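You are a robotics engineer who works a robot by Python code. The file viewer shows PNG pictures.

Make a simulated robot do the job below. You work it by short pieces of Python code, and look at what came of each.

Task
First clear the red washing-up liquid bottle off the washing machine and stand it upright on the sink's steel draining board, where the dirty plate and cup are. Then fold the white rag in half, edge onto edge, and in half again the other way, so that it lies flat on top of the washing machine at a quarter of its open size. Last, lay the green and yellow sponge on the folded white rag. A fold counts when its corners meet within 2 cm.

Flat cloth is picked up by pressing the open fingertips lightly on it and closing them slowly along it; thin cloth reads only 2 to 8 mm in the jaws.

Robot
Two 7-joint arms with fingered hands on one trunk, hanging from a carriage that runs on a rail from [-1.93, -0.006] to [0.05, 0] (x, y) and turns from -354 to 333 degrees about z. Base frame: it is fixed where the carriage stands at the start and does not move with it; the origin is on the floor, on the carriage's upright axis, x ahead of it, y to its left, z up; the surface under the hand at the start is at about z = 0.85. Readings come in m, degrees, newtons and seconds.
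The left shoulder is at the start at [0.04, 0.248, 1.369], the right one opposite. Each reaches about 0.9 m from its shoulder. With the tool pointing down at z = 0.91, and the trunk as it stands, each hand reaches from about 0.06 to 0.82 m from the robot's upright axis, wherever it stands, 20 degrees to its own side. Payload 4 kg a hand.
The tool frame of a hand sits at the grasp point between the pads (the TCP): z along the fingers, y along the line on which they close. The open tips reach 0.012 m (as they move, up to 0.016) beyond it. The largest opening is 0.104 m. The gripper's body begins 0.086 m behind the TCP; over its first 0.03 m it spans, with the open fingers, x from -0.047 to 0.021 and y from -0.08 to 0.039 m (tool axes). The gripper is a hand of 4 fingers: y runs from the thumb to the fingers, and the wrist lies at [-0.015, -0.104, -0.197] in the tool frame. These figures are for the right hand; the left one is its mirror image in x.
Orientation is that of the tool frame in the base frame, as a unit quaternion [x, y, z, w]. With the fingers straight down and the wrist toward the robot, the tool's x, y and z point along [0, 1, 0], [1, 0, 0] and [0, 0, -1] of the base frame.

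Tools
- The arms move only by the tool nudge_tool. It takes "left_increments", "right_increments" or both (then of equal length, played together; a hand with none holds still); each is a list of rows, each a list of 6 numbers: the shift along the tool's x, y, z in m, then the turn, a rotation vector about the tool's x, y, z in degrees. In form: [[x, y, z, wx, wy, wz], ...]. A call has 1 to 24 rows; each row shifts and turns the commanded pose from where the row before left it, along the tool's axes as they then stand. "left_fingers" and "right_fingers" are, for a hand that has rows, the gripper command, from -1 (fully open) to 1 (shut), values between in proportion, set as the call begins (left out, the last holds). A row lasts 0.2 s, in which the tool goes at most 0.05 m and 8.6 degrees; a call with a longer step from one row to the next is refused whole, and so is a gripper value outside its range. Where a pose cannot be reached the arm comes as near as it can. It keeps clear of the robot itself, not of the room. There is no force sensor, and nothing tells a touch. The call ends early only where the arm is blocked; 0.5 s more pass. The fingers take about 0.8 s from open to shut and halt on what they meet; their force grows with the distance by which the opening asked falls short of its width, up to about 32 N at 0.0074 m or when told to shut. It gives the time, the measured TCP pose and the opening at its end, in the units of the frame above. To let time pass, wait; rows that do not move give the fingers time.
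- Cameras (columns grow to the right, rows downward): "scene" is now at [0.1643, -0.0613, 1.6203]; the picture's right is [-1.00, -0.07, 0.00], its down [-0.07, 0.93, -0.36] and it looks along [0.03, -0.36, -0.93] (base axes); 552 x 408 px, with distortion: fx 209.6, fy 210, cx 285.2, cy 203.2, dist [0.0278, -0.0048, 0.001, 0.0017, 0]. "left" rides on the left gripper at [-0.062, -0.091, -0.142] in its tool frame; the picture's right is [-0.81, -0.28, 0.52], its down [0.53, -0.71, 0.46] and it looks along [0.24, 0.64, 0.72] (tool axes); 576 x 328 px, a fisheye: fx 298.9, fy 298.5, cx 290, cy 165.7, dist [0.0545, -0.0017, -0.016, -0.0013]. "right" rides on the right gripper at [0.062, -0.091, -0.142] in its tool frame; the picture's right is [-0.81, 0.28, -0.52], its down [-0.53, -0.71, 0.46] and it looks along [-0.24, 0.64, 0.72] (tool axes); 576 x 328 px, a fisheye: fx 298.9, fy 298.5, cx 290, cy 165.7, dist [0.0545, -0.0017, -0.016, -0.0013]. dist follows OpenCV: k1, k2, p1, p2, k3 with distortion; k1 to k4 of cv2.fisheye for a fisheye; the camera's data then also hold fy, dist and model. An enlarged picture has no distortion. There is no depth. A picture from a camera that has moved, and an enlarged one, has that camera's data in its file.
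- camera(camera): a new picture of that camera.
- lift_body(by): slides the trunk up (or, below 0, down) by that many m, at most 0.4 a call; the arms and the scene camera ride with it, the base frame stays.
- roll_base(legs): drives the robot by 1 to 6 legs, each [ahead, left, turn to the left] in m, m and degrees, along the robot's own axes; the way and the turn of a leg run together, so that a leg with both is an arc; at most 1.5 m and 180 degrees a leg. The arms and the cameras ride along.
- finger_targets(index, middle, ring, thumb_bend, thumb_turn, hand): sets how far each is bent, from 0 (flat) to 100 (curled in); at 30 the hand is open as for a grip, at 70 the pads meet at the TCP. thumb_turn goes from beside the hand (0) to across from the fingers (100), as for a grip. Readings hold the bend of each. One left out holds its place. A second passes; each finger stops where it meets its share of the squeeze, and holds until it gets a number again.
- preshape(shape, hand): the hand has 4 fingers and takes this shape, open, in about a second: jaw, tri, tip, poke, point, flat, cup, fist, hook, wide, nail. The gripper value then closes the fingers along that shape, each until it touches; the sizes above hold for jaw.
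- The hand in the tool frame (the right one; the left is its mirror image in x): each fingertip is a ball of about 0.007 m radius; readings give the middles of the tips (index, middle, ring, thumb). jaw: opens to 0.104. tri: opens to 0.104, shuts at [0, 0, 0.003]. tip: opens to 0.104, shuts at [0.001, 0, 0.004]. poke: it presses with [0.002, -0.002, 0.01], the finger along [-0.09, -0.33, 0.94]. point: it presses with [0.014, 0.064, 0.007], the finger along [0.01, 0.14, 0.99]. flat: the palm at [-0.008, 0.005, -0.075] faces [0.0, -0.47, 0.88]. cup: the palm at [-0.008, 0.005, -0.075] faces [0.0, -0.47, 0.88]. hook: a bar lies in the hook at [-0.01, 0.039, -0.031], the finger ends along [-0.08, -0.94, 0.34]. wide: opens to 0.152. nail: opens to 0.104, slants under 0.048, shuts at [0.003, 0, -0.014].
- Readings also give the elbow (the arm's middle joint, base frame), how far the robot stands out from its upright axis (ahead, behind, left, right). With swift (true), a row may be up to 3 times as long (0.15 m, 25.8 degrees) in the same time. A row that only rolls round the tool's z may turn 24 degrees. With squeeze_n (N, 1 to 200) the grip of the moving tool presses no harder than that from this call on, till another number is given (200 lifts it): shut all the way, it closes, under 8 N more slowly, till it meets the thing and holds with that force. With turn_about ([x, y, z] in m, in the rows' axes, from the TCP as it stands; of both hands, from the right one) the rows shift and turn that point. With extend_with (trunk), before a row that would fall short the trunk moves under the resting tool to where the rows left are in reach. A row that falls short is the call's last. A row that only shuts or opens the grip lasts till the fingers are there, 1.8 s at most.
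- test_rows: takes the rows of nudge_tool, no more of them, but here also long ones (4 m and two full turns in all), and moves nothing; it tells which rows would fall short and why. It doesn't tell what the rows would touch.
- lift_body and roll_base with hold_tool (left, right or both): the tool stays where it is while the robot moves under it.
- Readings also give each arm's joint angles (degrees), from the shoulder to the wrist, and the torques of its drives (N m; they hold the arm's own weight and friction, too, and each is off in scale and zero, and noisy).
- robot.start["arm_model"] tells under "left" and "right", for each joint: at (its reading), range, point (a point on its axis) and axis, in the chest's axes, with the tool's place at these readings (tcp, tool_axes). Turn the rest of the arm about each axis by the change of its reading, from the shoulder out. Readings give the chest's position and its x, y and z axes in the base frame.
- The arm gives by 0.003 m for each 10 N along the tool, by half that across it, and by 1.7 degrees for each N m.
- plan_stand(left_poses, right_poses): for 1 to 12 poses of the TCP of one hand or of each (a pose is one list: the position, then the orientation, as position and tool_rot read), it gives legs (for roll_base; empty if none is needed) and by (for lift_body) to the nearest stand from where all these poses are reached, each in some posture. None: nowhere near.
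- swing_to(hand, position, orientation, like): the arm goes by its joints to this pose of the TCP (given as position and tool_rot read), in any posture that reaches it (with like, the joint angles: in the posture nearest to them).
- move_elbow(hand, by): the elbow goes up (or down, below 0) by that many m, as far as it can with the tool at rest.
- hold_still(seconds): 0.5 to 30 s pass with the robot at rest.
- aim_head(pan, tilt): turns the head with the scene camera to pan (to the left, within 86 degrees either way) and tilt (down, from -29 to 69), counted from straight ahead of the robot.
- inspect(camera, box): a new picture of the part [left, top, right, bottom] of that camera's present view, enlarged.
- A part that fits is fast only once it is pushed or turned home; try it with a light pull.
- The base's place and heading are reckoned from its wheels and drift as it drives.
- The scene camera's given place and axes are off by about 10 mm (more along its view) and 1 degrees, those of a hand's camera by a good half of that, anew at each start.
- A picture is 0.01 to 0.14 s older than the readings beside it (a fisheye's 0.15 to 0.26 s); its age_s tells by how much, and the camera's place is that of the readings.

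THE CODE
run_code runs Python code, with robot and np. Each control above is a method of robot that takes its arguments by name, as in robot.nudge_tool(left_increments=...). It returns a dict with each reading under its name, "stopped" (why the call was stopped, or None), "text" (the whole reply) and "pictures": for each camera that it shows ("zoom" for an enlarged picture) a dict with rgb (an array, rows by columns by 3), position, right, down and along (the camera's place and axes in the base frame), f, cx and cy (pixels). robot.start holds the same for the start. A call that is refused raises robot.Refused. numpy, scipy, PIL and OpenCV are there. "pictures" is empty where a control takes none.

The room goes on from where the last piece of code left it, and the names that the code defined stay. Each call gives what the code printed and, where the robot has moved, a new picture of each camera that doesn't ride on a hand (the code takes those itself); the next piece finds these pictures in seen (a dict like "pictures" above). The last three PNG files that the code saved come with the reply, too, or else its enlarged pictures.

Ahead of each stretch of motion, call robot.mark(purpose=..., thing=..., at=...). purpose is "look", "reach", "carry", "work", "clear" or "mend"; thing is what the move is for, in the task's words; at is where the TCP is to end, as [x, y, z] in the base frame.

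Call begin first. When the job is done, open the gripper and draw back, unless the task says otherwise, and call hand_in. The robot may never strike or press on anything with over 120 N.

Request:
begin()

```text
The code runs in /workdir/runs/start0.
time_s: 0.0
left_position: [0.4564, -0.057, 1.1533]
left_tool_rot: [0.708, 0.707, 0.0, 0.0]
left_width: 0.1036
left_shape: jaw
left_bend: [30.0, 30.0, 30.0, 30.0, 97.0]
left_fingertips: [[-0.0055, 0.0576, 0.003], [0.0111, 0.0589, 0.0045], [0.0282, 0.06, -0.0001], [0.0002, -0.0599, 0.0016]]
left_joint angles: [41.6, 0.6, -52.9, 112.7, 4.5, -114.9, 54.7]
left_joint torques: [13.23, -5.63, 3.82, 4.45, -0.52, 0.4, 0.03]
left_elbow: [0.2711, 0.2297, 1.1366]
right_position: [0.4296, -0.4847, 1.1482]
right_tool_rot: [0.708, 0.707, -0.001, 0.0]
right_width: 0.1038
right_shape: jaw
right_bend: [30.0, 30.0, 30.0, 30.0, 97.0]
right_fingertips: [[0.0068, 0.0583, 0.0042], [-0.0104, 0.0589, 0.0041], [-0.0282, 0.0585, -0.0003], [0.0003, -0.0588, 0.0024]]
right_joint angles: [-9.5, 145.2, -34.1, 122.2, 62.6, 5.2, 70.5]
right_joint torques: [8.21, 10.53, 3.57, -4.82, 0.06, 0.2, -0.11]
right_elbow: [0.1063, -0.4477, 1.6188]
trunk travel left (down, up): [-0.491, 0.272]
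robot x, y, heading: [-0.0034, -0.0027, 0.2]
stands out: [0.532, 0.094, 0.318, 0.55]
chest position: [-0.0005, -0.0001, 1.3687]
chest axes: [[1.0, 0.0, 0.0], [0.0, 1.0, 0.0], [0.0, 0.0, 1.0]]
head pan, tilt: [-85.9, 68.8]
at 0 s; pictures: scene
```

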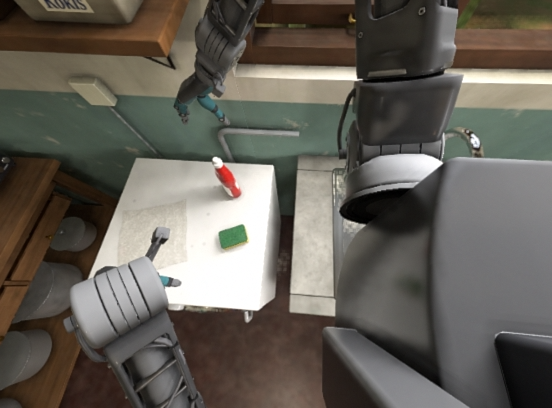

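```python
import numpy as np, cv2
from PIL import Image
print(robot.start.keys())
s=robot.start['pictures']['scene']
print({k:v for k,v in s.items() if k!='rgb'})
print(robot.start['arm_model'])
Image.fromarray(s['rgb']).resize((1104,816),Image.LANCZOS).save('s0.png')
for c in ['left','right']:
    r=robot.camera(camera=c)
    p=r['pictures'][c]
    print({k:v for k,v in p.items() if k!='rgb'})
    Image.fromarray(p['rgb']).resize((1152,656),Image.LANCZOS).save(c+'0.png')
```

```text
dict_keys(['stopped', 'text', 'time_s', 'left_position', 'left_tool_rot', 'left_width', 'left_shape', 'left_bend', 'left_fingertips', 'left_joint angles', 'left_joint torques', 'left_elbow', 'right_position', 'right_tool_rot', 'right_width', 'right_shape', 'right_bend', 'right_fingertips', 'right_joint angles', 'right_joint torques', 'right_elbow', 'trunk travel left (down, up)', 'robot x, y, heading', 'stands out', 'chest position', 'chest axes', 'head pan, tilt', 'pictures', 'arm_model'])
{'position': array([ 0.1643, -0.0613,  1.6203]), 'right': array([-0.9975, -0.0707,  0.    ]), 'down': array([-0.0659,  0.9297, -0.3624]), 'along': array([ 0.0256, -0.3615, -0.932 ]), 'f': 209.6, 'cx': 285.2, 'cy': 203.2, 'fy': 210.0, 'dist': array([ 0.0278, -0.0048,  0.001 ,  0.0017,  0.    ]), 'model': 'radial', 'age_s': 0.04}
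{'left': {'at': [41.6, 0.61, -52.91, 112.71, 4.45, -114.94, 54.69], 'range': [[-66.0, 170.0], [-23.0, 147.0], [-147.0, 147.0], [2.0, 144.0], [-164.0, 164.0], [-115.0, 115.0], [-172.0, 172.0]], 'point': [[0.04, 0.1765, 0.0], [0.04, 0.2483, 0.0], [0.1046, 0.2493, -0.0728], [0.2695, 0.2272, -0.2305], [0.3123, 0.1348, -0.1737], [0.3517, -0.0421, -0.0178], [0.3848, -0.0421, -0.0617]], 'axis': [[0.0, -1.0, 0.0], [0.7478, 0.0, 0.6639], [-0.6639, -0.0107, 0.7478], [-0.5923, -0.603, -0.5344], [-0.1649, 0.74, -0.6521], [-0.6517, -0.578, -0.4911], [-0.6017, -0.0001, 0.7987]], 'slides': [False, False, False, False, False, False, False], 'tcp': [0.4561, -0.057, -0.2151], 'tool_axes': [[-0.0001, 1.0, 0.0001], [1.0, 0.0001, -0.0001], [-0.0001, 0.0001, -1.0]]}, 'right': {'at': [-9.46, 145.17, -34.13, 122.16, 62.59, 5.25, 70.48], 'range': [[-66.0, 170.0], [-23.0, 147.0], [-147.0, 147.0], [2.0, 144.0], [-164.0, 164.0], [-115.0, 115.0], [-172.0, 172.0]], 'point': [[0.04, -0.1765, 0.0], [0.04, -0.2483, 0.0], [0.0531, -0.3039, 0.0788], [0.1073, -0.4477, 0.2489], [0.1879, -0.4798, 0.171], [0.3254, -0.5004, -0.0235], [0.3585, -0.5004, -0.0674]], 'axis': [[0.0, -1.0, 0.0], [-0.9864, 0.0, 0.1643], [0.1349, -0.5711, 0.8097], [0.6311, 0.6795, 0.3741], [0.5749, -0.086, -0.8137], [0.7528, -0.334, 0.5672], [0.6018, 0.0002, -0.7986]], 'slides': [False, False, False, False, False, False, False], 'tcp': [0.4298, -0.4853, -0.2207], 'tool_axes': [[-0.0002, 1.0, 0.0002], [1.0, 0.0002, 0.0], [0.0, 0.0002, -1.0]]}}
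{'position': array([ 0.3667, -0.12  ,  1.2963]), 'right': array([-0.2746, -0.8116, -0.5156]), 'down': array([-0.7143,  0.5311, -0.4556]), 'along': array([ 0.6437,  0.2432, -0.7257]), 'f': 298.9, 'cx': 290.0, 'cy': 165.7, 'fy': 298.5, 'dist': array([ 0.0545, -0.0017, -0.016 , -0.0013]), 'model': 'fisheye', 'age_s': 0.236}
{'position': array([ 0.3375, -0.424 ,  1.29  ]), 'right': array([ 0.2755, -0.81  ,  0.5177]), 'down': array([-0.7124, -0.5336, -0.4559]), 'along': array([ 0.6455, -0.2432, -0.724 ]), 'f': 298.9, 'cx': 290.0, 'cy': 165.7, 'fy': 298.5, 'dist': array([ 0.0545, -0.0017, -0.016 , -0.0013]), 'model': 'fisheye', 'age_s': 0.234}
at 0 s; pictures: s0.png, left0.png, right0.png
```

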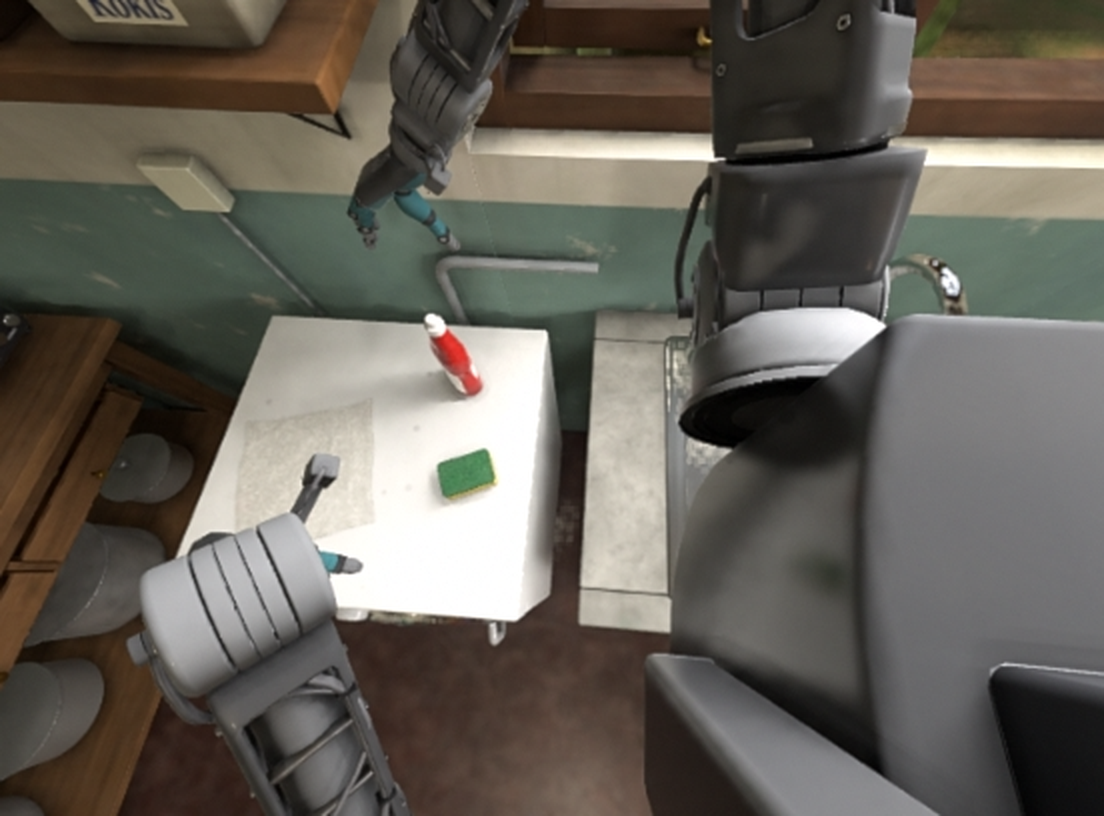

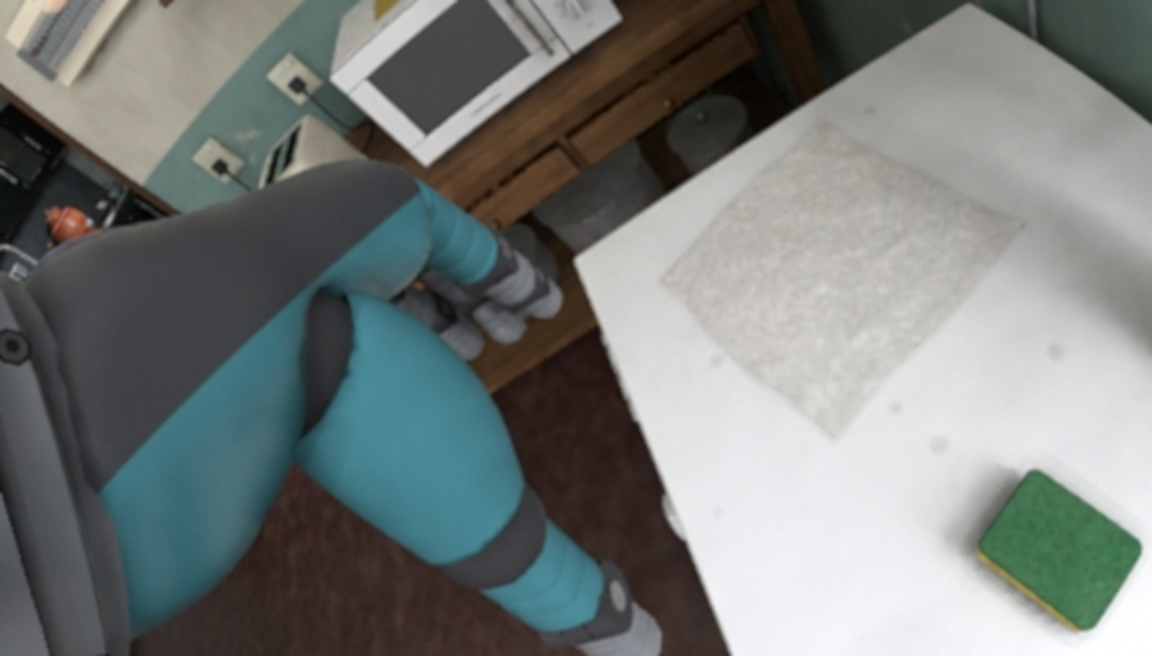

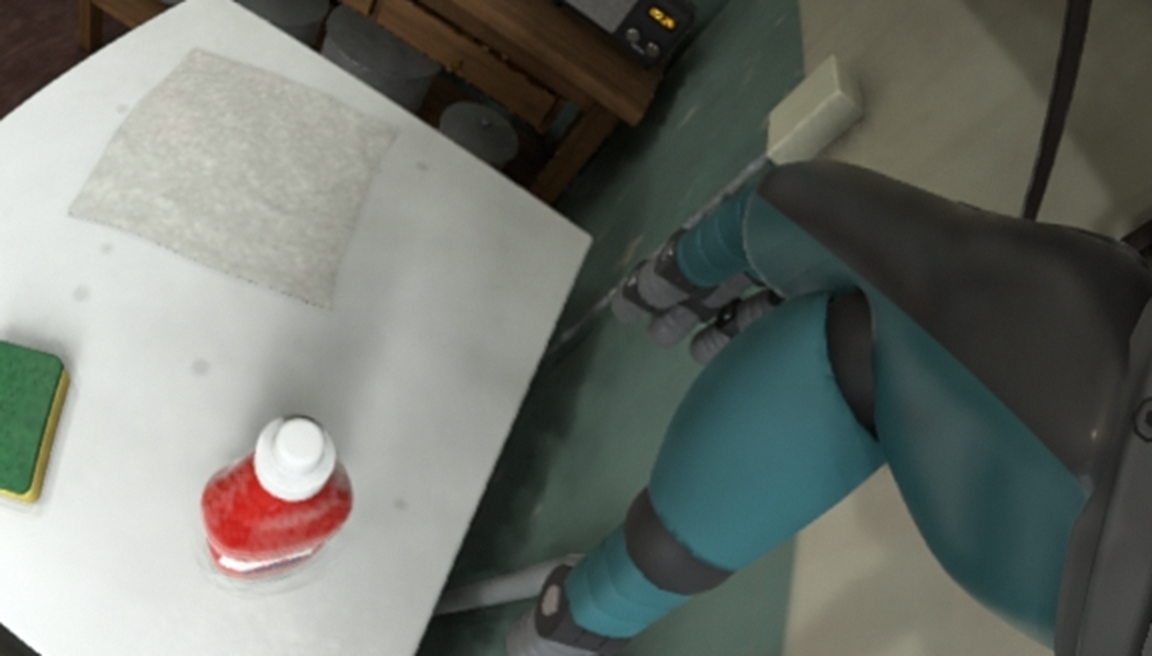

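```python
from scipy.spatial.transform import Rotation as Rot
def ray(p,u,v):
    K=np.array([[p['f'],0,p['cx']],[0,p.get('fy',p['f']),p['cy']],[0,0,1.]])
    pt=np.array([[[u,v]]],float)
    m=p.get('model',None)
    if m=='fisheye':
        n=cv2.fisheye.undistortPoints(pt,K,np.array(p['dist'],float).reshape(4,1))[0,0]
    elif m=='radial':
        n=cv2.undistortPoints(pt,K,np.array(p['dist'],float))[0,0]
    else:
        n=np.array([(u-p['cx'])/p['f'],(v-p['cy'])/p.get('fy',p['f'])])
    d=n[0]*np.array(p['right'])+n[1]*np.array(p['down'])+np.array(p['along'])
    return np.array(p['position']),d/np.linalg.norm(d)
def onz(p,u,v,z):
    o,d=ray(p,u,v); return o+d*(z-o[2])/d[2]
def proj(p,X):
    X=np.atleast_2d(np.array(X,float))-np.array(p['position'])
    Xc=np.stack([X@np.array(p['right']),X@np.array(p['down']),X@np.array(p['along'])],1)
    K=np.array([[p['f'],0,p['cx']],[0,p.get('fy',p['f']),p['cy']],[0,0,1.]])
    m=p.get('model',None)
    if m=='fisheye':
        uv=cv2.fisheye.projectPoints(Xc.reshape(-1,1,3),np.zeros(3),np.zeros(3),K,np.array(p['dist'],float).reshape(4,1))[0]
    elif m=='radial':
        uv=cv2.projectPoints(Xc.reshape(-1,1,3),np.zeros(3),np.zeros(3),K,np.array(p['dist'],float))[0]
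    else:
        uv=cv2.projectPoints(Xc.reshape(-1,1,3),np.zeros(3),np.zeros(3),K,np.zeros(5))[0]
    return uv.reshape(-1,2)
def tri(*obs):
    A=np.zeros((3,3));b=np.zeros(3);rs=[]
    for p,u,v in obs:
        o,d=ray(p,u,v);M=np.eye(3)-np.outer(d,d);A+=M;b+=M@o;rs.append((o,M))
    X=np.linalg.solve(A,b)
    return X,[round(float(np.linalg.norm(M@(X-o))),4) for o,M in rs]
def cam(c): return robot.camera(camera=c)['pictures'][c]
def zoom(c,box): return robot.inspect(camera=c,box=box)['pictures']['zoom']
def save(p,name,k=1):
    im=Image.fromarray(p['rgb'] if isinstance(p,dict) else p)
    if k!=1: im=im.resize((int(im.width*k),int(im.height*k)),Image.LANCZOS)
    im.save(name)
def ortho(p,x0,x1,y0,y1,z,res=0.001):
    # top view: image up=+x, left=+y
    xs=np.arange(x1,x0,-res);ys=np.arange(y1,y0,-res)
    XX,YY=np.meshgrid(xs,ys,indexing='ij')
    uv=proj(p,np.stack([XX.ravel(),YY.ravel(),np.full(XX.size,z)],1)).astype(np.float32)
    return cv2.remap(p['rgb'],uv[:,0].reshape(XX.shape),uv[:,1].reshape(XX.shape),cv2.INTER_CUBIC)
np.set_printoptions(precision=4,suppress=True)
S0=cam('scene');L0=cam('left');R0=cam('right')
h=lambda a:(a-0.5)/2
for nm,sp,lp,rp in [('nearL',None,(836,440),(68,214)),('nearR',(372,400),(1028,222),(332,310)),('farR',(245,421),(822,119),(399,130)),('farL',None,(660,281),(195,48)),('wm farR',(273,316),(971,3),(593,238))]:
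    obs=[(L0,h(lp[0]),h(lp[1])),(R0,h(rp[0]),h(rp[1]))]
    print(nm,tri(*obs),[onz(*o,0.85) for o in obs], onz(S0,h(sp[0]),h(sp[1]),0.85) if sp else None)
z1=zoom('scene',[190,140,290,270]);save(z1,'z1.png');print({k:v for k,v in z1.items() if k!='rgb'},z1['rgb'].shape)
z2=zoom('scene',[270,120,420,330]);save(z2,'z2.png')
z3=zoom('scene',[80,140,290,320]);save(z3,'z3.png')
```

```text
nearL (array([ 0.5289, -0.1301,  0.853 ]), [0.001, 0.001]) [array([ 0.5289, -0.1301,  0.85  ]), array([ 0.5313, -0.128 ,  0.85  ])] None
nearR (array([ 0.5893, -0.3636,  0.8617]), [0.0017, 0.0017]) [array([ 0.5933, -0.3695,  0.85  ]), array([ 0.5982, -0.362 ,  0.85  ])] [ 0.5788 -0.347   0.85  ]
farR (array([ 0.817 , -0.3002,  0.8604]), [0.0003, 0.0003]) [array([ 0.8273, -0.3044,  0.85  ]), array([ 0.8291, -0.2972,  0.85  ])] [ 0.8095 -0.2872  0.85  ]
farL (array([ 0.7577, -0.0682,  0.8561]), [0.0012, 0.0012]) [array([ 0.7614, -0.0675,  0.85  ]), array([ 0.7652, -0.0627,  0.85  ])] None
wm farR (array([ 0.8459, -0.541 ,  0.8617]), [0.0014, 0.0014]) [array([ 0.8567, -0.5511,  0.85  ]), array([ 0.8621, -0.5447,  0.85  ])] [ 0.8333 -0.5224  0.85  ]
{'position': array([ 0.1643, -0.0613,  1.6203]), 'right': array([-0.9975, -0.0707,  0.    ]), 'down': array([-0.0659,  0.9297, -0.3624]), 'along': array([ 0.0256, -0.3615, -0.932 ]), 'f': 665.2, 'cx': 418.9, 'cy': 199.8, 'age_s': 0.04} (411, 552, 3)
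at 0 s; pictures: z1.png, z2.png, z3.png
```

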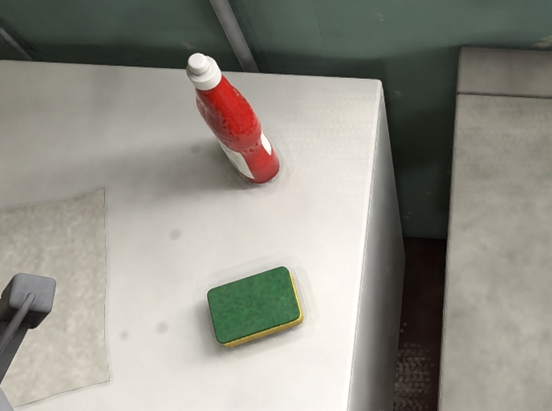

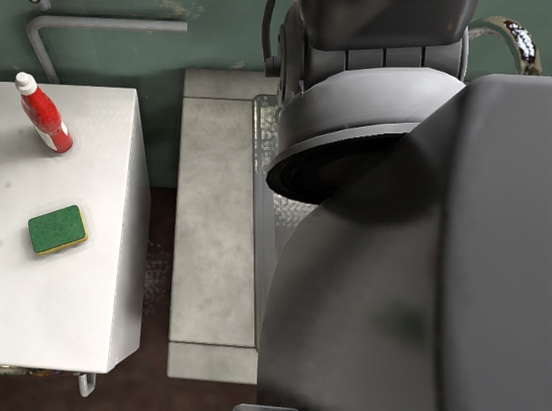

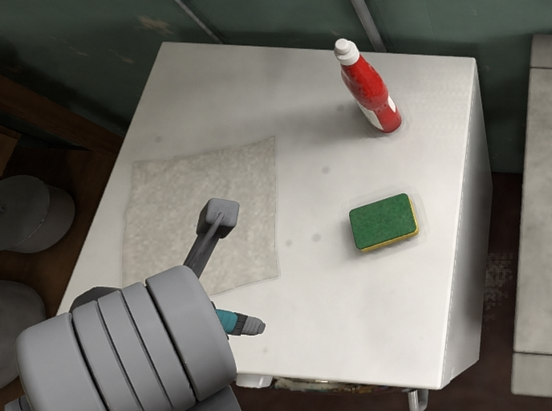

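```python
zb=zoom('right',[60,190,220,320]);save(zb,'zb.png',1.5)
zs=zoom('scene',[200,148,256,204]);save(zs,'zs.png',1.5)
o=ortho(S0,-0.9,1.1,-0.9,0.3,0.855,0.002);save(o,'o.png')
print(zb['rgb'].shape,zs['rgb'].shape)
for uv in [(273,316),(547,330),(514,621),(336,607),(180,553),(596,312),(580,590),(668,338),(668,595)]:
    print(uv,onz(S0,h(uv[0]),h(uv[1]),0.855))
```

```text
(576, 576, 3) (411, 552, 3)
(273, 316) [ 0.829  -0.5194  0.855 ]
(547, 330) [ 0.2479 -0.5278  0.855 ]
(514, 621) [0.2515 0.0197 0.855 ]
(336, 607) [0.5445 0.0183 0.855 ]
(180, 553) [ 0.8293 -0.0471  0.855 ]
(596, 312) [ 0.1471 -0.5794  0.855 ]
(580, 590) [ 0.1473 -0.0334  0.855 ]
(668, 338) [-0.0058 -0.5261  0.855 ]
(668, 595) [ 0.0016 -0.0368  0.855 ]
at 0 s; pictures: zb.png, zs.png, o.png
```

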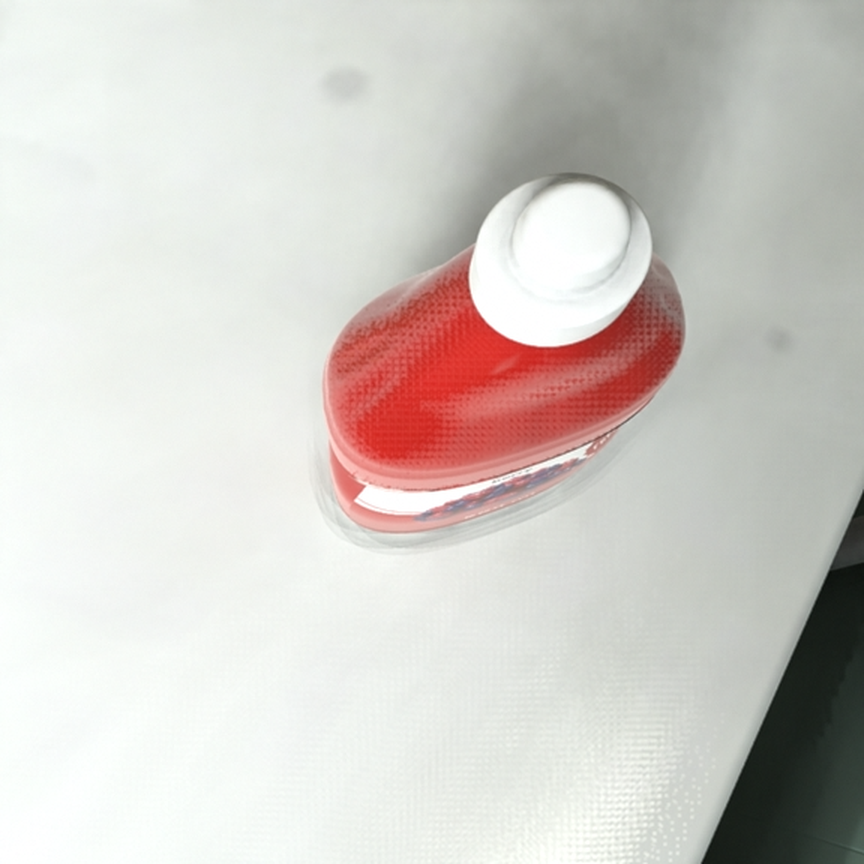

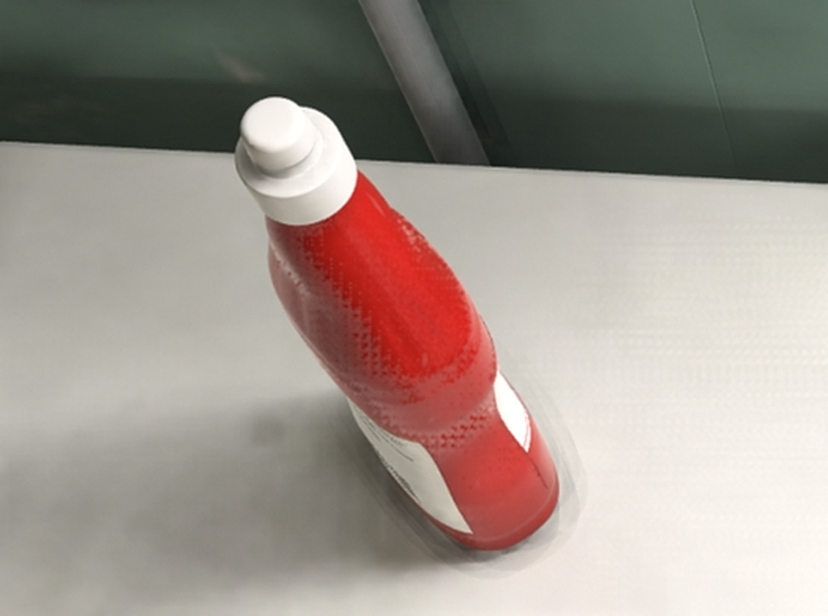

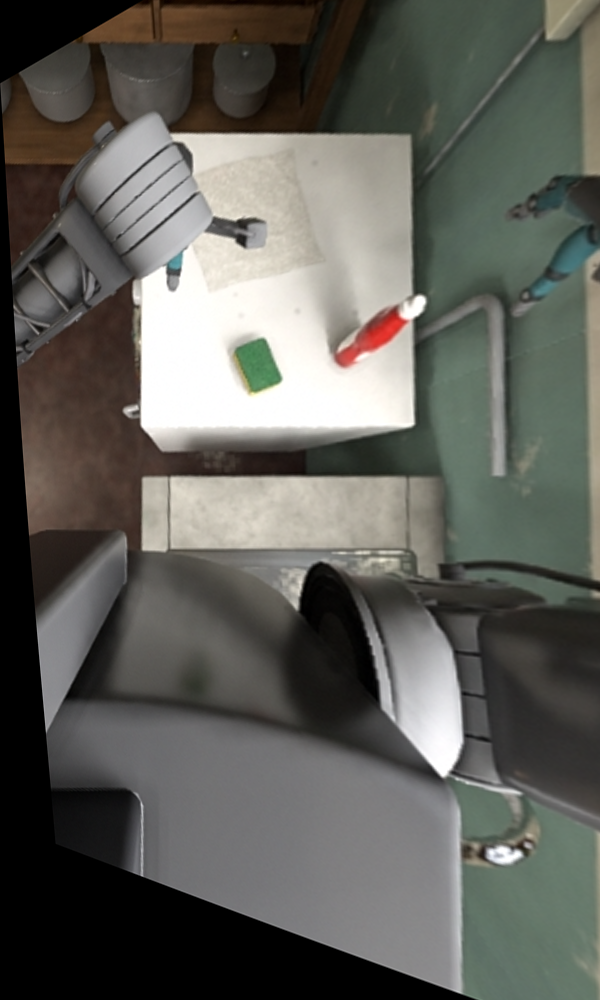

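```python
print(tri((zb,572/1.5,226/1.5),(zs,272/1.5,122/1.5)))
st=robot.start
def pose(r,hand): return np.array(r[hand+'_position']),Rot.from_quat(r[hand+'_tool_rot'])
def tips(r,hand):
    p,R=pose(r,hand); return p+R.apply(np.array(r[hand+'_fingertips']))
def draw(p,pts,k=2,col=(255,0,0),im=None,rad=3):
    if im is None: im=np.array(Image.fromarray(p['rgb']).resize((int(p['rgb'].shape[1]*k),int(p['rgb'].shape[0]*k)),Image.LANCZOS))
    for uv in proj(p,pts):
        cv2.circle(im,(int(round((uv[0]+.5)*k-.5)),int(round((uv[1]+.5)*k-.5))),rad,col,-1)
    return im
a=draw(L0,tips(st,'left'));b=draw(R0,tips(st,'right'))
save(np.vstack([a,b]),'a.png')
z4=zoom('scene',[165,85,240,135]);save(draw(z4,tips(st,'right'),1.5),'b.png')
z5=zoom('scene',[130,255,205,305]);save(draw(z5,tips(st,'left'),1.5),'c.png')
print(proj(z4,tips(st,'right'))*1.5,proj(z5,tips(st,'left'))*1.5)
```

```text
(array([ 0.412 , -0.4112,  1.0587]), [0.0033, 0.0033])
[[193.4197 422.7073]
 [207.2747 370.3267]
 [217.8789 304.8324]
 [644.119  423.1612]] [[-111.2611  225.5777]
 [-143.3891  317.8072]
 [-201.049   415.4925]
 [ 484.3954  304.3954]]
at 0 s; pictures: a.png, b.png, c.png
```

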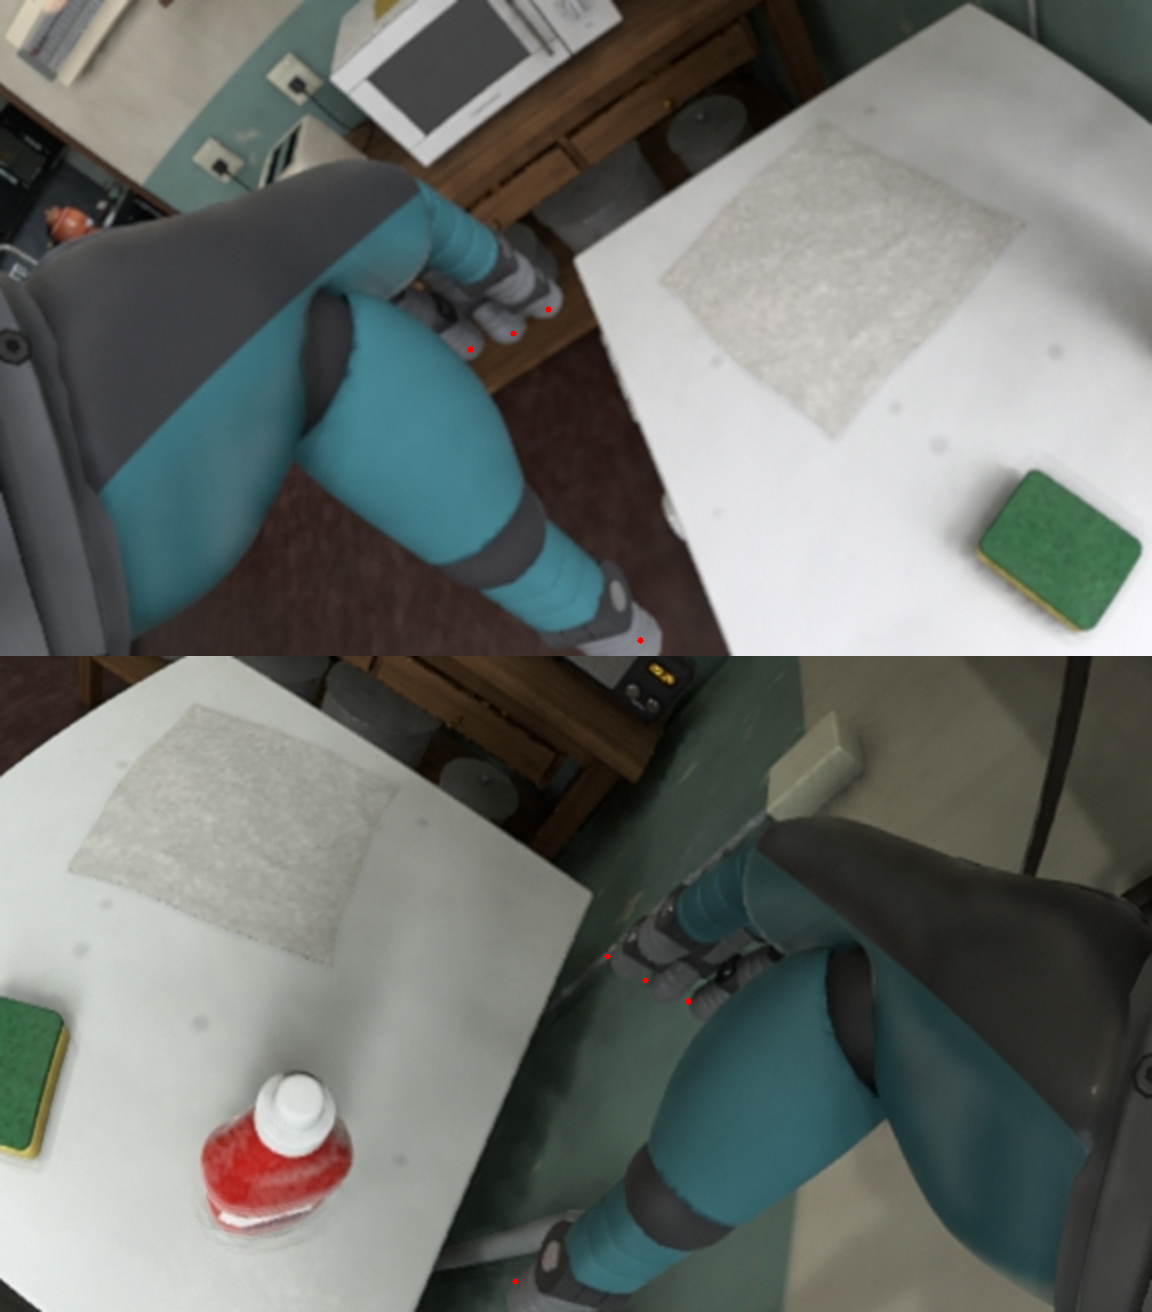

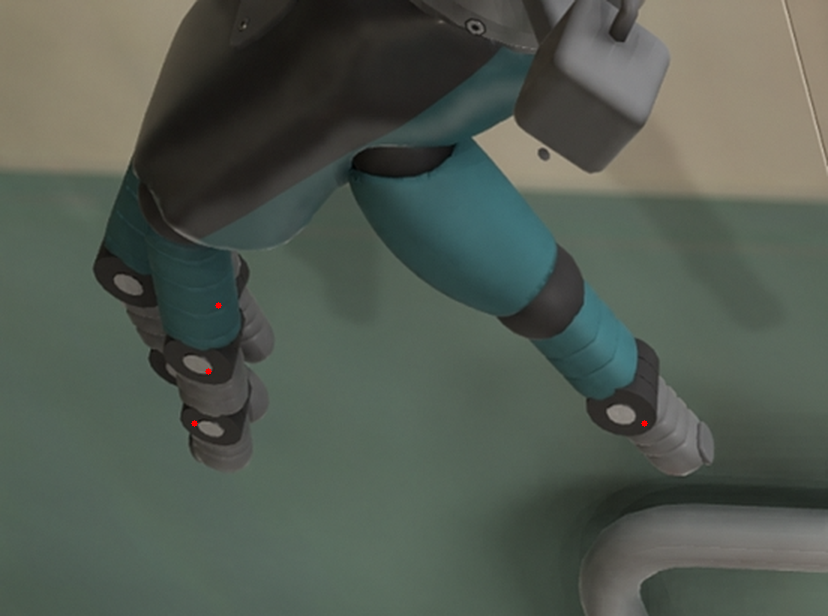

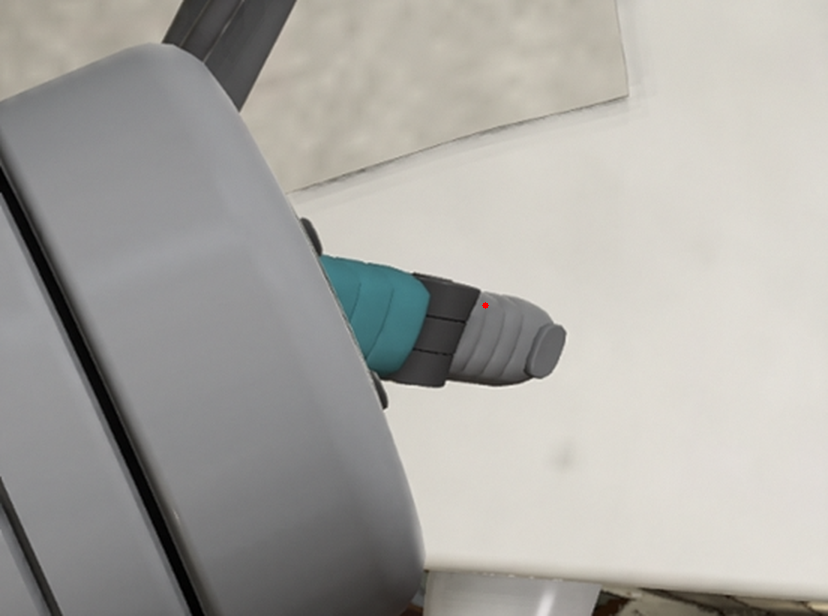

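```python
def zoom_at(c,pfull,X,half=30):
    u,v=proj(pfull,X)[0]
    H,W=pfull['rgb'].shape[:2]
    b=[int(max(0,u-half)),int(max(0,v-half)),int(min(W,u+half)),int(min(H,v+half))]
    return zoom(c,b)
def tile(ims,n,size=None):
    if size: ims=[cv2.resize(i,size,interpolation=cv2.INTER_AREA) for i in ims]
    while len(ims)%n: ims.append(np.zeros_like(ims[0]))
    return np.vstack([np.hstack(ims[i:i+n]) for i in range(0,len(ims),n)])
zL=zoom('left',[280,0,576,328]);zR=zoom('right',[0,0,310,270]);zS=zoom('scene',[85,150,280,315])
print(zL['rgb'].shape,zL['f'],zR['f'],zS['f'])
def enh(im,lo=1,hi=99.5):
    g=im.astype(np.float32)
    bl=cv2.GaussianBlur(g,(0,0),25)
    return np.clip(150+(g-bl)*4,0,255).astype(np.uint8)
for n,p in [('a',zL),('b',zR),('c',zS)]:
    save(enh(ortho(p,0.2,0.9,-0.6,0.1,0.855,0.0007)),n+'.png')
```

```text
(576, 576, 3) 318.9 338.0 526.1
at 0 s; pictures: a.png, b.png, c.png
```

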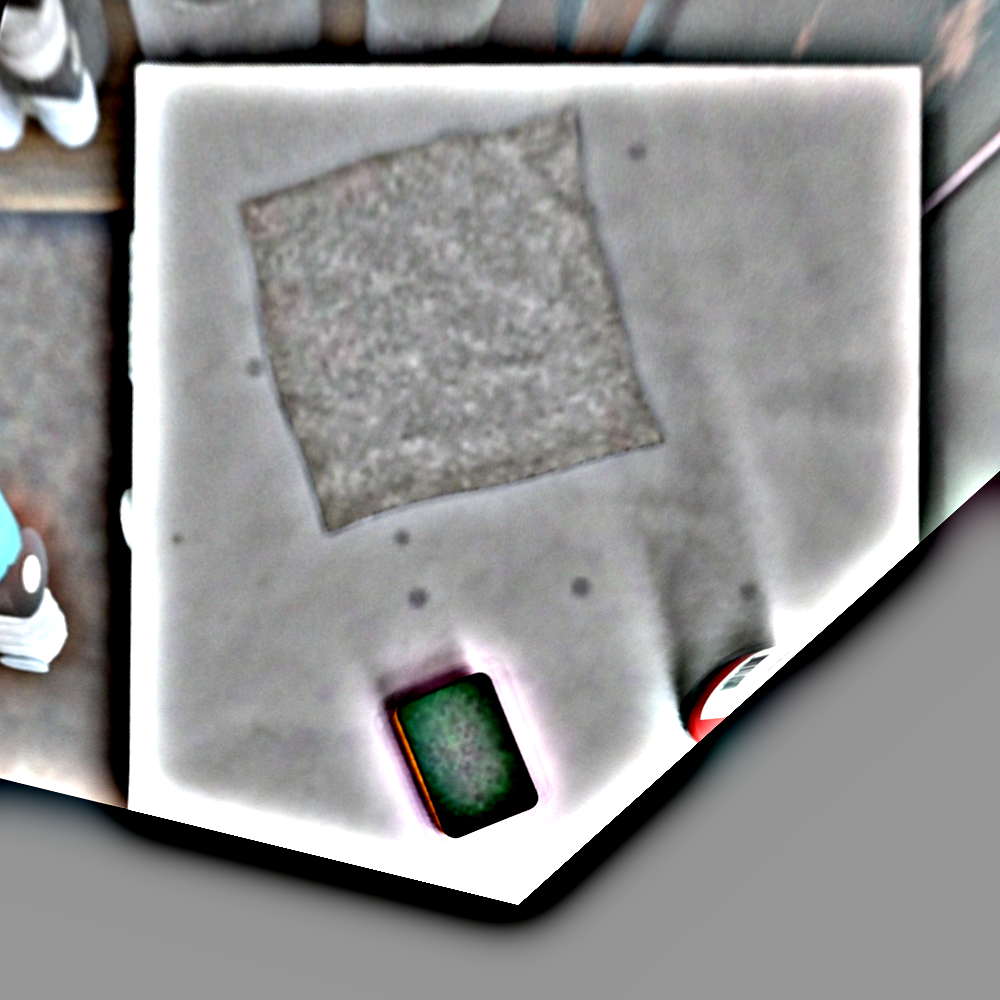

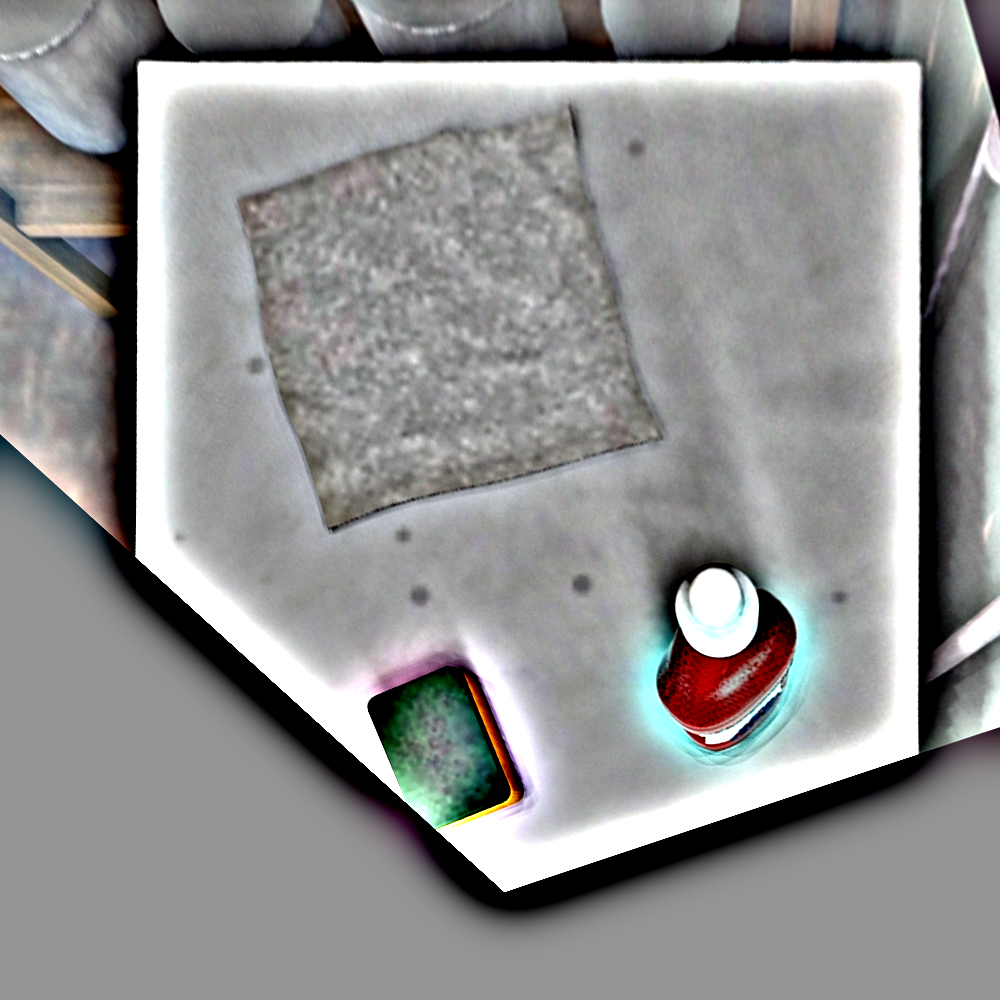

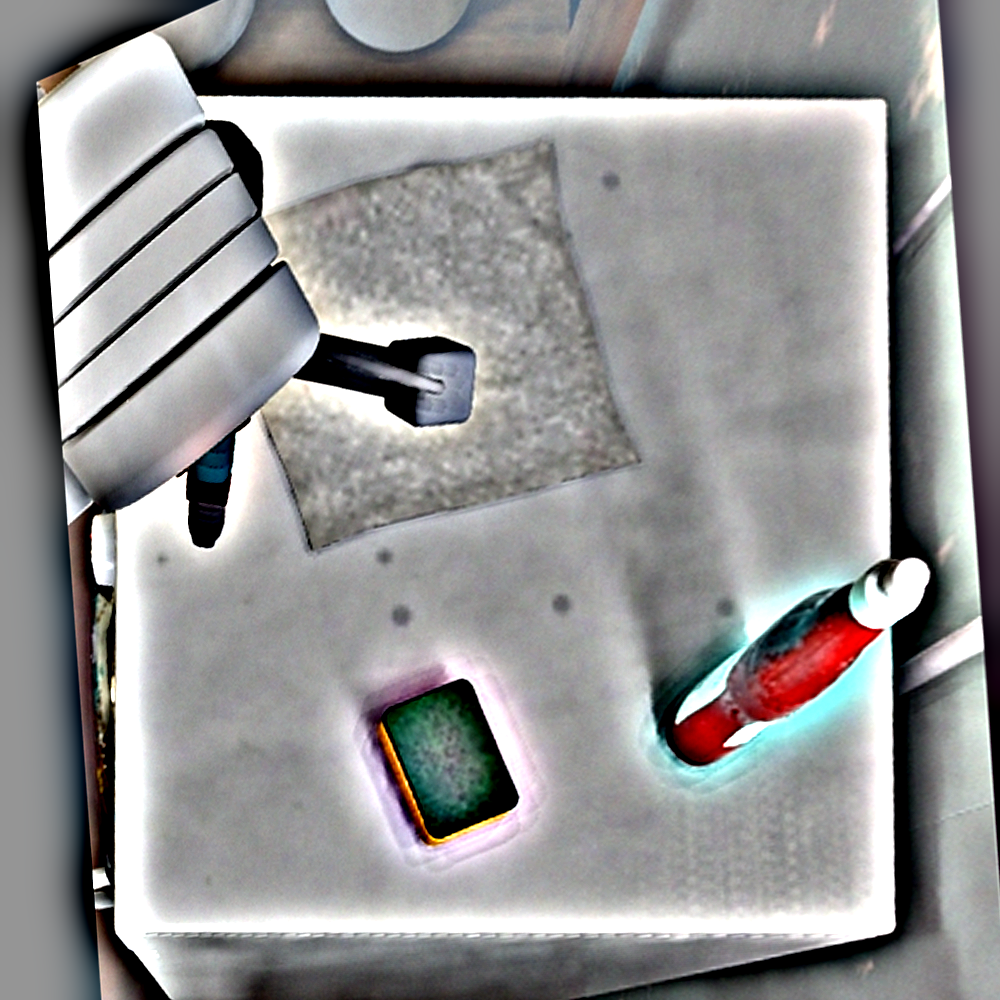

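```python
zLt=zoom('left',[215,115,295,195]);zRt=zoom('right',[293,115,373,195])
save(np.hstack([draw(zLt,tips(st,'left'),1),draw(zRt,tips(st,'right'),1)]),'a.png')
zLt2=zoom('left',[260,268,340,328]);zRt2=zoom('right',[240,268,320,328])
save(np.hstack([draw(zLt2,tips(st,'left'),1),draw(zRt2,tips(st,'right'),1)]),'b.png')
for z,hd in [(zLt,'left'),(zRt,'right'),(zLt2,'left'),(zRt2,'right')]:
    print(z['f'],z['rgb'].shape,proj(z,tips(st,hd)), 0.007*z['f']/((tips(st,hd)-z['position'])@z['along']))
```

```text
2099.8 (576, 576, 3) [[ 425.1051  285.5311]
 [ 303.9585  369.0789]
 [ 149.1646  427.4647]
 [ 766.1314 1542.7699]] [ 68.4521  66.5982  66.1357 105.3591]
2086.1 (576, 576, 3) [[  71.3936  252.2484]
 [ 203.4758  336.9824]
 [ 358.9796  410.3847]
 [-266.8201 1466.8068]] [ 67.6095  66.2399  65.9847 103.9307]
1959.4 (576, 576, 3) [[ 107.7008 -720.6085]
 [  -5.3455 -642.6471]
 [-149.7894 -588.1651]
 [ 425.9248  452.5669]] [63.8751 62.1453 61.7136 98.3144]
1959.4 (576, 576, 3) [[ 447.0002 -752.2672]
 [ 571.0605 -672.6795]
 [ 717.1197 -603.7353]
 [ 129.3281  388.5247]] [63.5032 62.2168 61.9771 97.6185]
at 0 s; pictures: a.png, b.png
```

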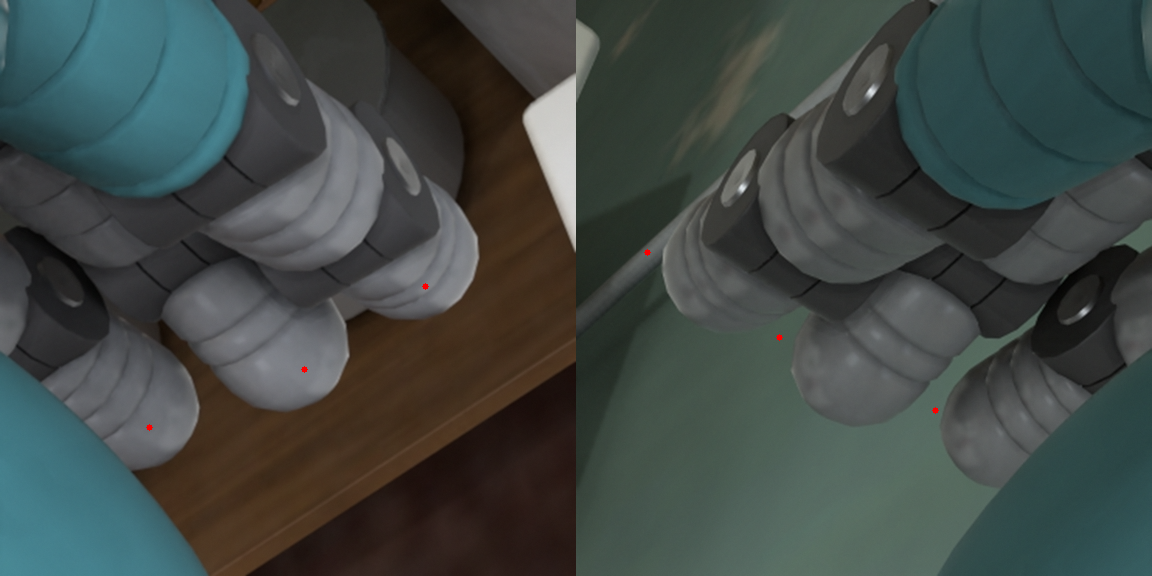

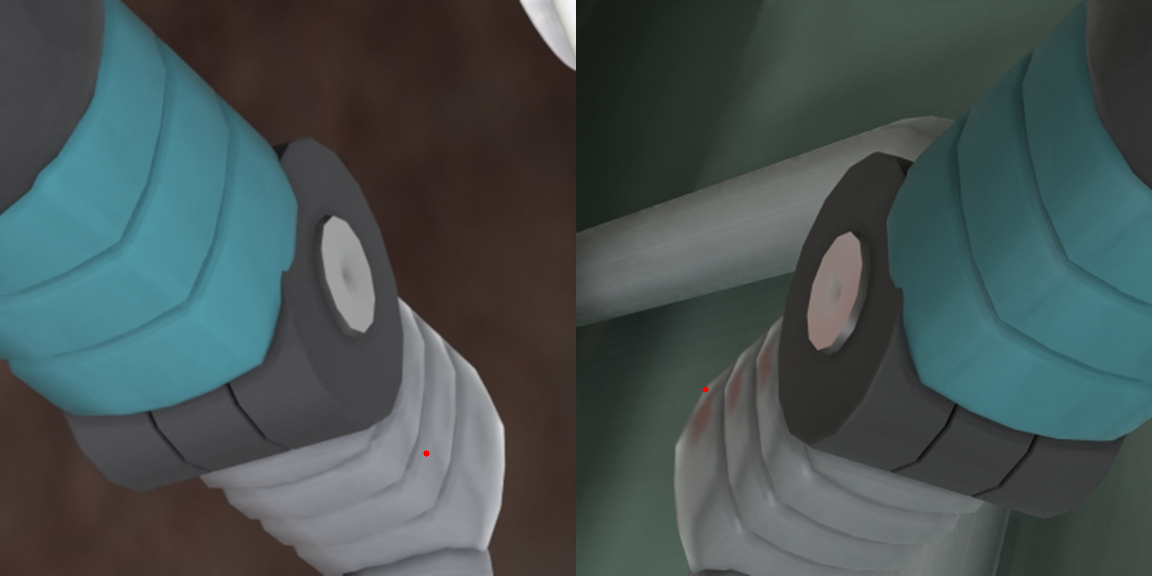

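```python
from scipy.optimize import least_squares
def o2w(c,r,z=0.855,x1=0.9,y1=0.1,res=0.0007): return np.array([x1-r*res,y1-c*res,z])
feat={'s1':{'L':(637,152),'R':(636,148),'S':(611,180)},'s2':{'L':(254,368),'R':(255,365)},'s3':{'L':(402,538),'R':(403,535),'S':(384,556)},
's4':{'L':(418,598),'R':(420,596),'S':(401,615)},'s5':{'L':(581,587),'R':(582,584),'S':(561,604)},'s6':{'L':(748,591),'S':(725,608)},'t':{'L':(177,539),'R':(180,537),'S':(163,558)},
'fL':{'L':(239,204),'R':(238,198)},'fR':{'L':(576,108),'R':(572,103),'S':(553,141)},'nR':{'L':(664,441),'R':(663,437),'S':(640,461)},'nL':{'L':(329,534),'R':(331,532),'S':(312,551)},
'm1':{'L':(136,64),'R':(138,61)},'m2':{'L':(921,67),'R':(920,62),'S':(887,99)}}
base={'L':L0,'R':R0,'S':S0}
def axes(p): return np.stack([p['right'],p['down'],p['along']],1)
# observation: (cam key, nominal pos, nominal cam axes, dir in base, target name or point, sigma)
OBS=[]
for n,d in feat.items():
    for k,cr in d.items():
        w=o2w(*cr);dd=w-base[k]['position'];dd/=np.linalg.norm(dd)
        OBS.append((k,base[k]['position'],axes(base[k]),dd,n,0.0007 if n[0] in 'st' else 0.0015))
tl,tr=tips(st,'left'),tips(st,'right')
for k,z,uv,X,sg in [('L',zLt,(412,253),tl[0],.001),('L',zLt,(283,345),tl[1],.001),('L',zLt,(133,403),tl[2],.001),('L',zLt2,(407,460),tl[3],.003),
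 ('R',zRt,(154,266),tr[0],.001),('R',zRt,(282,360),tr[1],.001),('R',zRt,(431,422),tr[2],.001),('R',zRt2,(197,470),tr[3],.003),
 ('S',z4,(222/1.5,445/1.5),tr[0],.002),('S',z4,(241/1.5,398/1.5),tr[1],.002),('S',z4,(247/1.5,335/1.5),tr[2],.002),('S',z4,(686/1.5,448/1.5),tr[3],.002),('S',z5,(520/1.5,342/1.5),tl[3],.002)]:
    OBS.append((k,base[k]['position'],axes(base[k]),ray(z,*uv)[1],X,sg))
# bottle top
OBS.append(('R',R0['position'],axes(R0),ray(zb,572/1.5,226/1.5)[1],'top',0.001))
OBS.append(('S',S0['position'],axes(S0),ray(zs,272/1.5,122/1.5)[1],'top',0.001))
names=list(feat)
def unpack(x):
    C={k:(x[i*6:i*6+3],x[i*6+3:i*6+6]) for i,k in enumerate('LRS')}
    z0=x[18];P={n:np.array([x[19+2*i],x[20+2*i],z0+(0.002 if n in('fL','fR','nR','nL') else 0)]) for i,n in enumerate(names)}
    P['top']=x[-3:]
    return C,z0,P
def resid(x):
    C,z0,P=unpack(x);r=[]
    for k,o,A,d,t,sg in OBS:
        dt,dr=C[k];oo=o+A@dt;dd=A@Rot.from_rotvec(dr).apply(np.linalg.solve(A,d));dd/=np.linalg.norm(dd)
        X=P[t] if isinstance(t,str) else t
        r+=list(np.cross(dd,X-oo)/sg)
    for k in 'LRS':
        s=1 if k=='S' else 0.6
        r+=list(C[k][0]/(np.array([0.007,0.007,0.012])*s))+list(C[k][1]/(np.radians(0.7)*s))
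    r.append((z0-0.85)/0.01)
    return np.array(r)
x0=np.r_[np.zeros(18),0.855,np.concatenate([o2w(*feat[n]['L'])[:2] for n in names]),0.41,-0.41,1.06]
sol=least_squares(resid,x0,x_scale=0.01)
C,Z0,P=unpack(sol.x);print(sol.cost,Z0,np.sqrt(np.diag(np.linalg.inv(sol.jac.T@sol.jac)))[18:21])
for k in C: print(k,C[k][0],np.degrees(C[k][1]))
for n in P: print(n,P[n])
```

```text
9.400077142520612 0.8527212308155143 [0.0041 0.0047 0.0014]
L [0.0015 0.0017 0.0064] [-0.2544 -0.169  -0.0364]
R [-0.0055 -0.0022  0.0053] [-0.1183 -0.449  -0.0686]
S [-0.004  -0.0018  0.0042] [ 0.4027 -0.4831  0.2304]
s1 [ 0.7909 -0.3385  0.8527]
s2 [ 0.6413 -0.0745  0.8527]
s3 [ 0.5239 -0.1774  0.8527]
s4 [ 0.4821 -0.189   0.8527]
s5 [ 0.4903 -0.3017  0.8527]
s6 [ 0.4878 -0.4173  0.8527]
t [ 0.5224 -0.0218  0.8527]
fL [ 0.7539 -0.0643  0.8547]
fR [ 0.8183 -0.2958  0.8547]
nR [ 0.5906 -0.3576  0.8547]
nL [ 0.5258 -0.1271  0.8547]
m1 [0.8514 0.0075 0.8527]
m2 [ 0.8496 -0.5342  0.8527]
top [ 0.4098 -0.4065  1.0774]
at 0 s; pictures: none, as the robot has not moved
```

```python
KEY={'left':'L','right':'R','scene':'S'}
def corr(p,c,parent=None):
    parent=parent or p
    A=axes(parent.get('raw',parent));dt,dr=C[KEY[c]]
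    M=A@Rot.from_rotvec(dr).as_matrix()@np.linalg.inv(A)
    q=dict(p);q['raw']={k:p[k] for k in('position','right','down','along')};q['parentA']=A
    q['position']=p['position']+A@dt
    for k in('right','down','along'): q[k]=M@p[k]
    return q
def ccam(c): return corr(cam(c),c)
def czoom(c,box):
    par=cam(c); return corr(zoom(c,box),c,par)
zbc=corr(zb,'right',R0);zsc=corr(zs,'scene',S0)
zlb=czoom('left',[470,60,576,260]);save(zlb,'c.png')
print(tri((zbc,572/1.5,226/1.5),(zsc,272/1.5,122/1.5)))
def ell(c,a,b,ang,z,n=40):
    t=np.linspace(0,2*np.pi,n);u=np.array([np.cos(ang),np.sin(ang)]);v=np.array([-u[1],u[0]])
    xy=np.array(c)+np.outer(a*np.cos(t),u)+np.outer(b*np.sin(t),v)
    return np.c_[xy,np.full(n,z)]
c0=(0.410,-0.4065);ang=np.radians(-50)
ims=[]
for z in(zbc,zsc):
    im=None
    for (a,b,zz,col) in [(0.009,0.009,1.077,(0,0,255)),(0.016,0.016,1.06,(0,255,0)),(0.016,0.016,1.04,(0,255,255)),(0.04,0.023,0.98,(255,255,0)),(0.04,0.023,0.853,(0,0,0))]:
        im=draw(z,ell(c0,a,b,ang,zz),1.5,col,im,2)
    ims.append(im)
save(ims[0],'a.png');save(ims[1],'b.png')
```

```text
(array([ 0.4098, -0.4065,  1.0774]), [0.0005, 0.0005])
at 0 s; pictures: c.png, a.png, b.png
```

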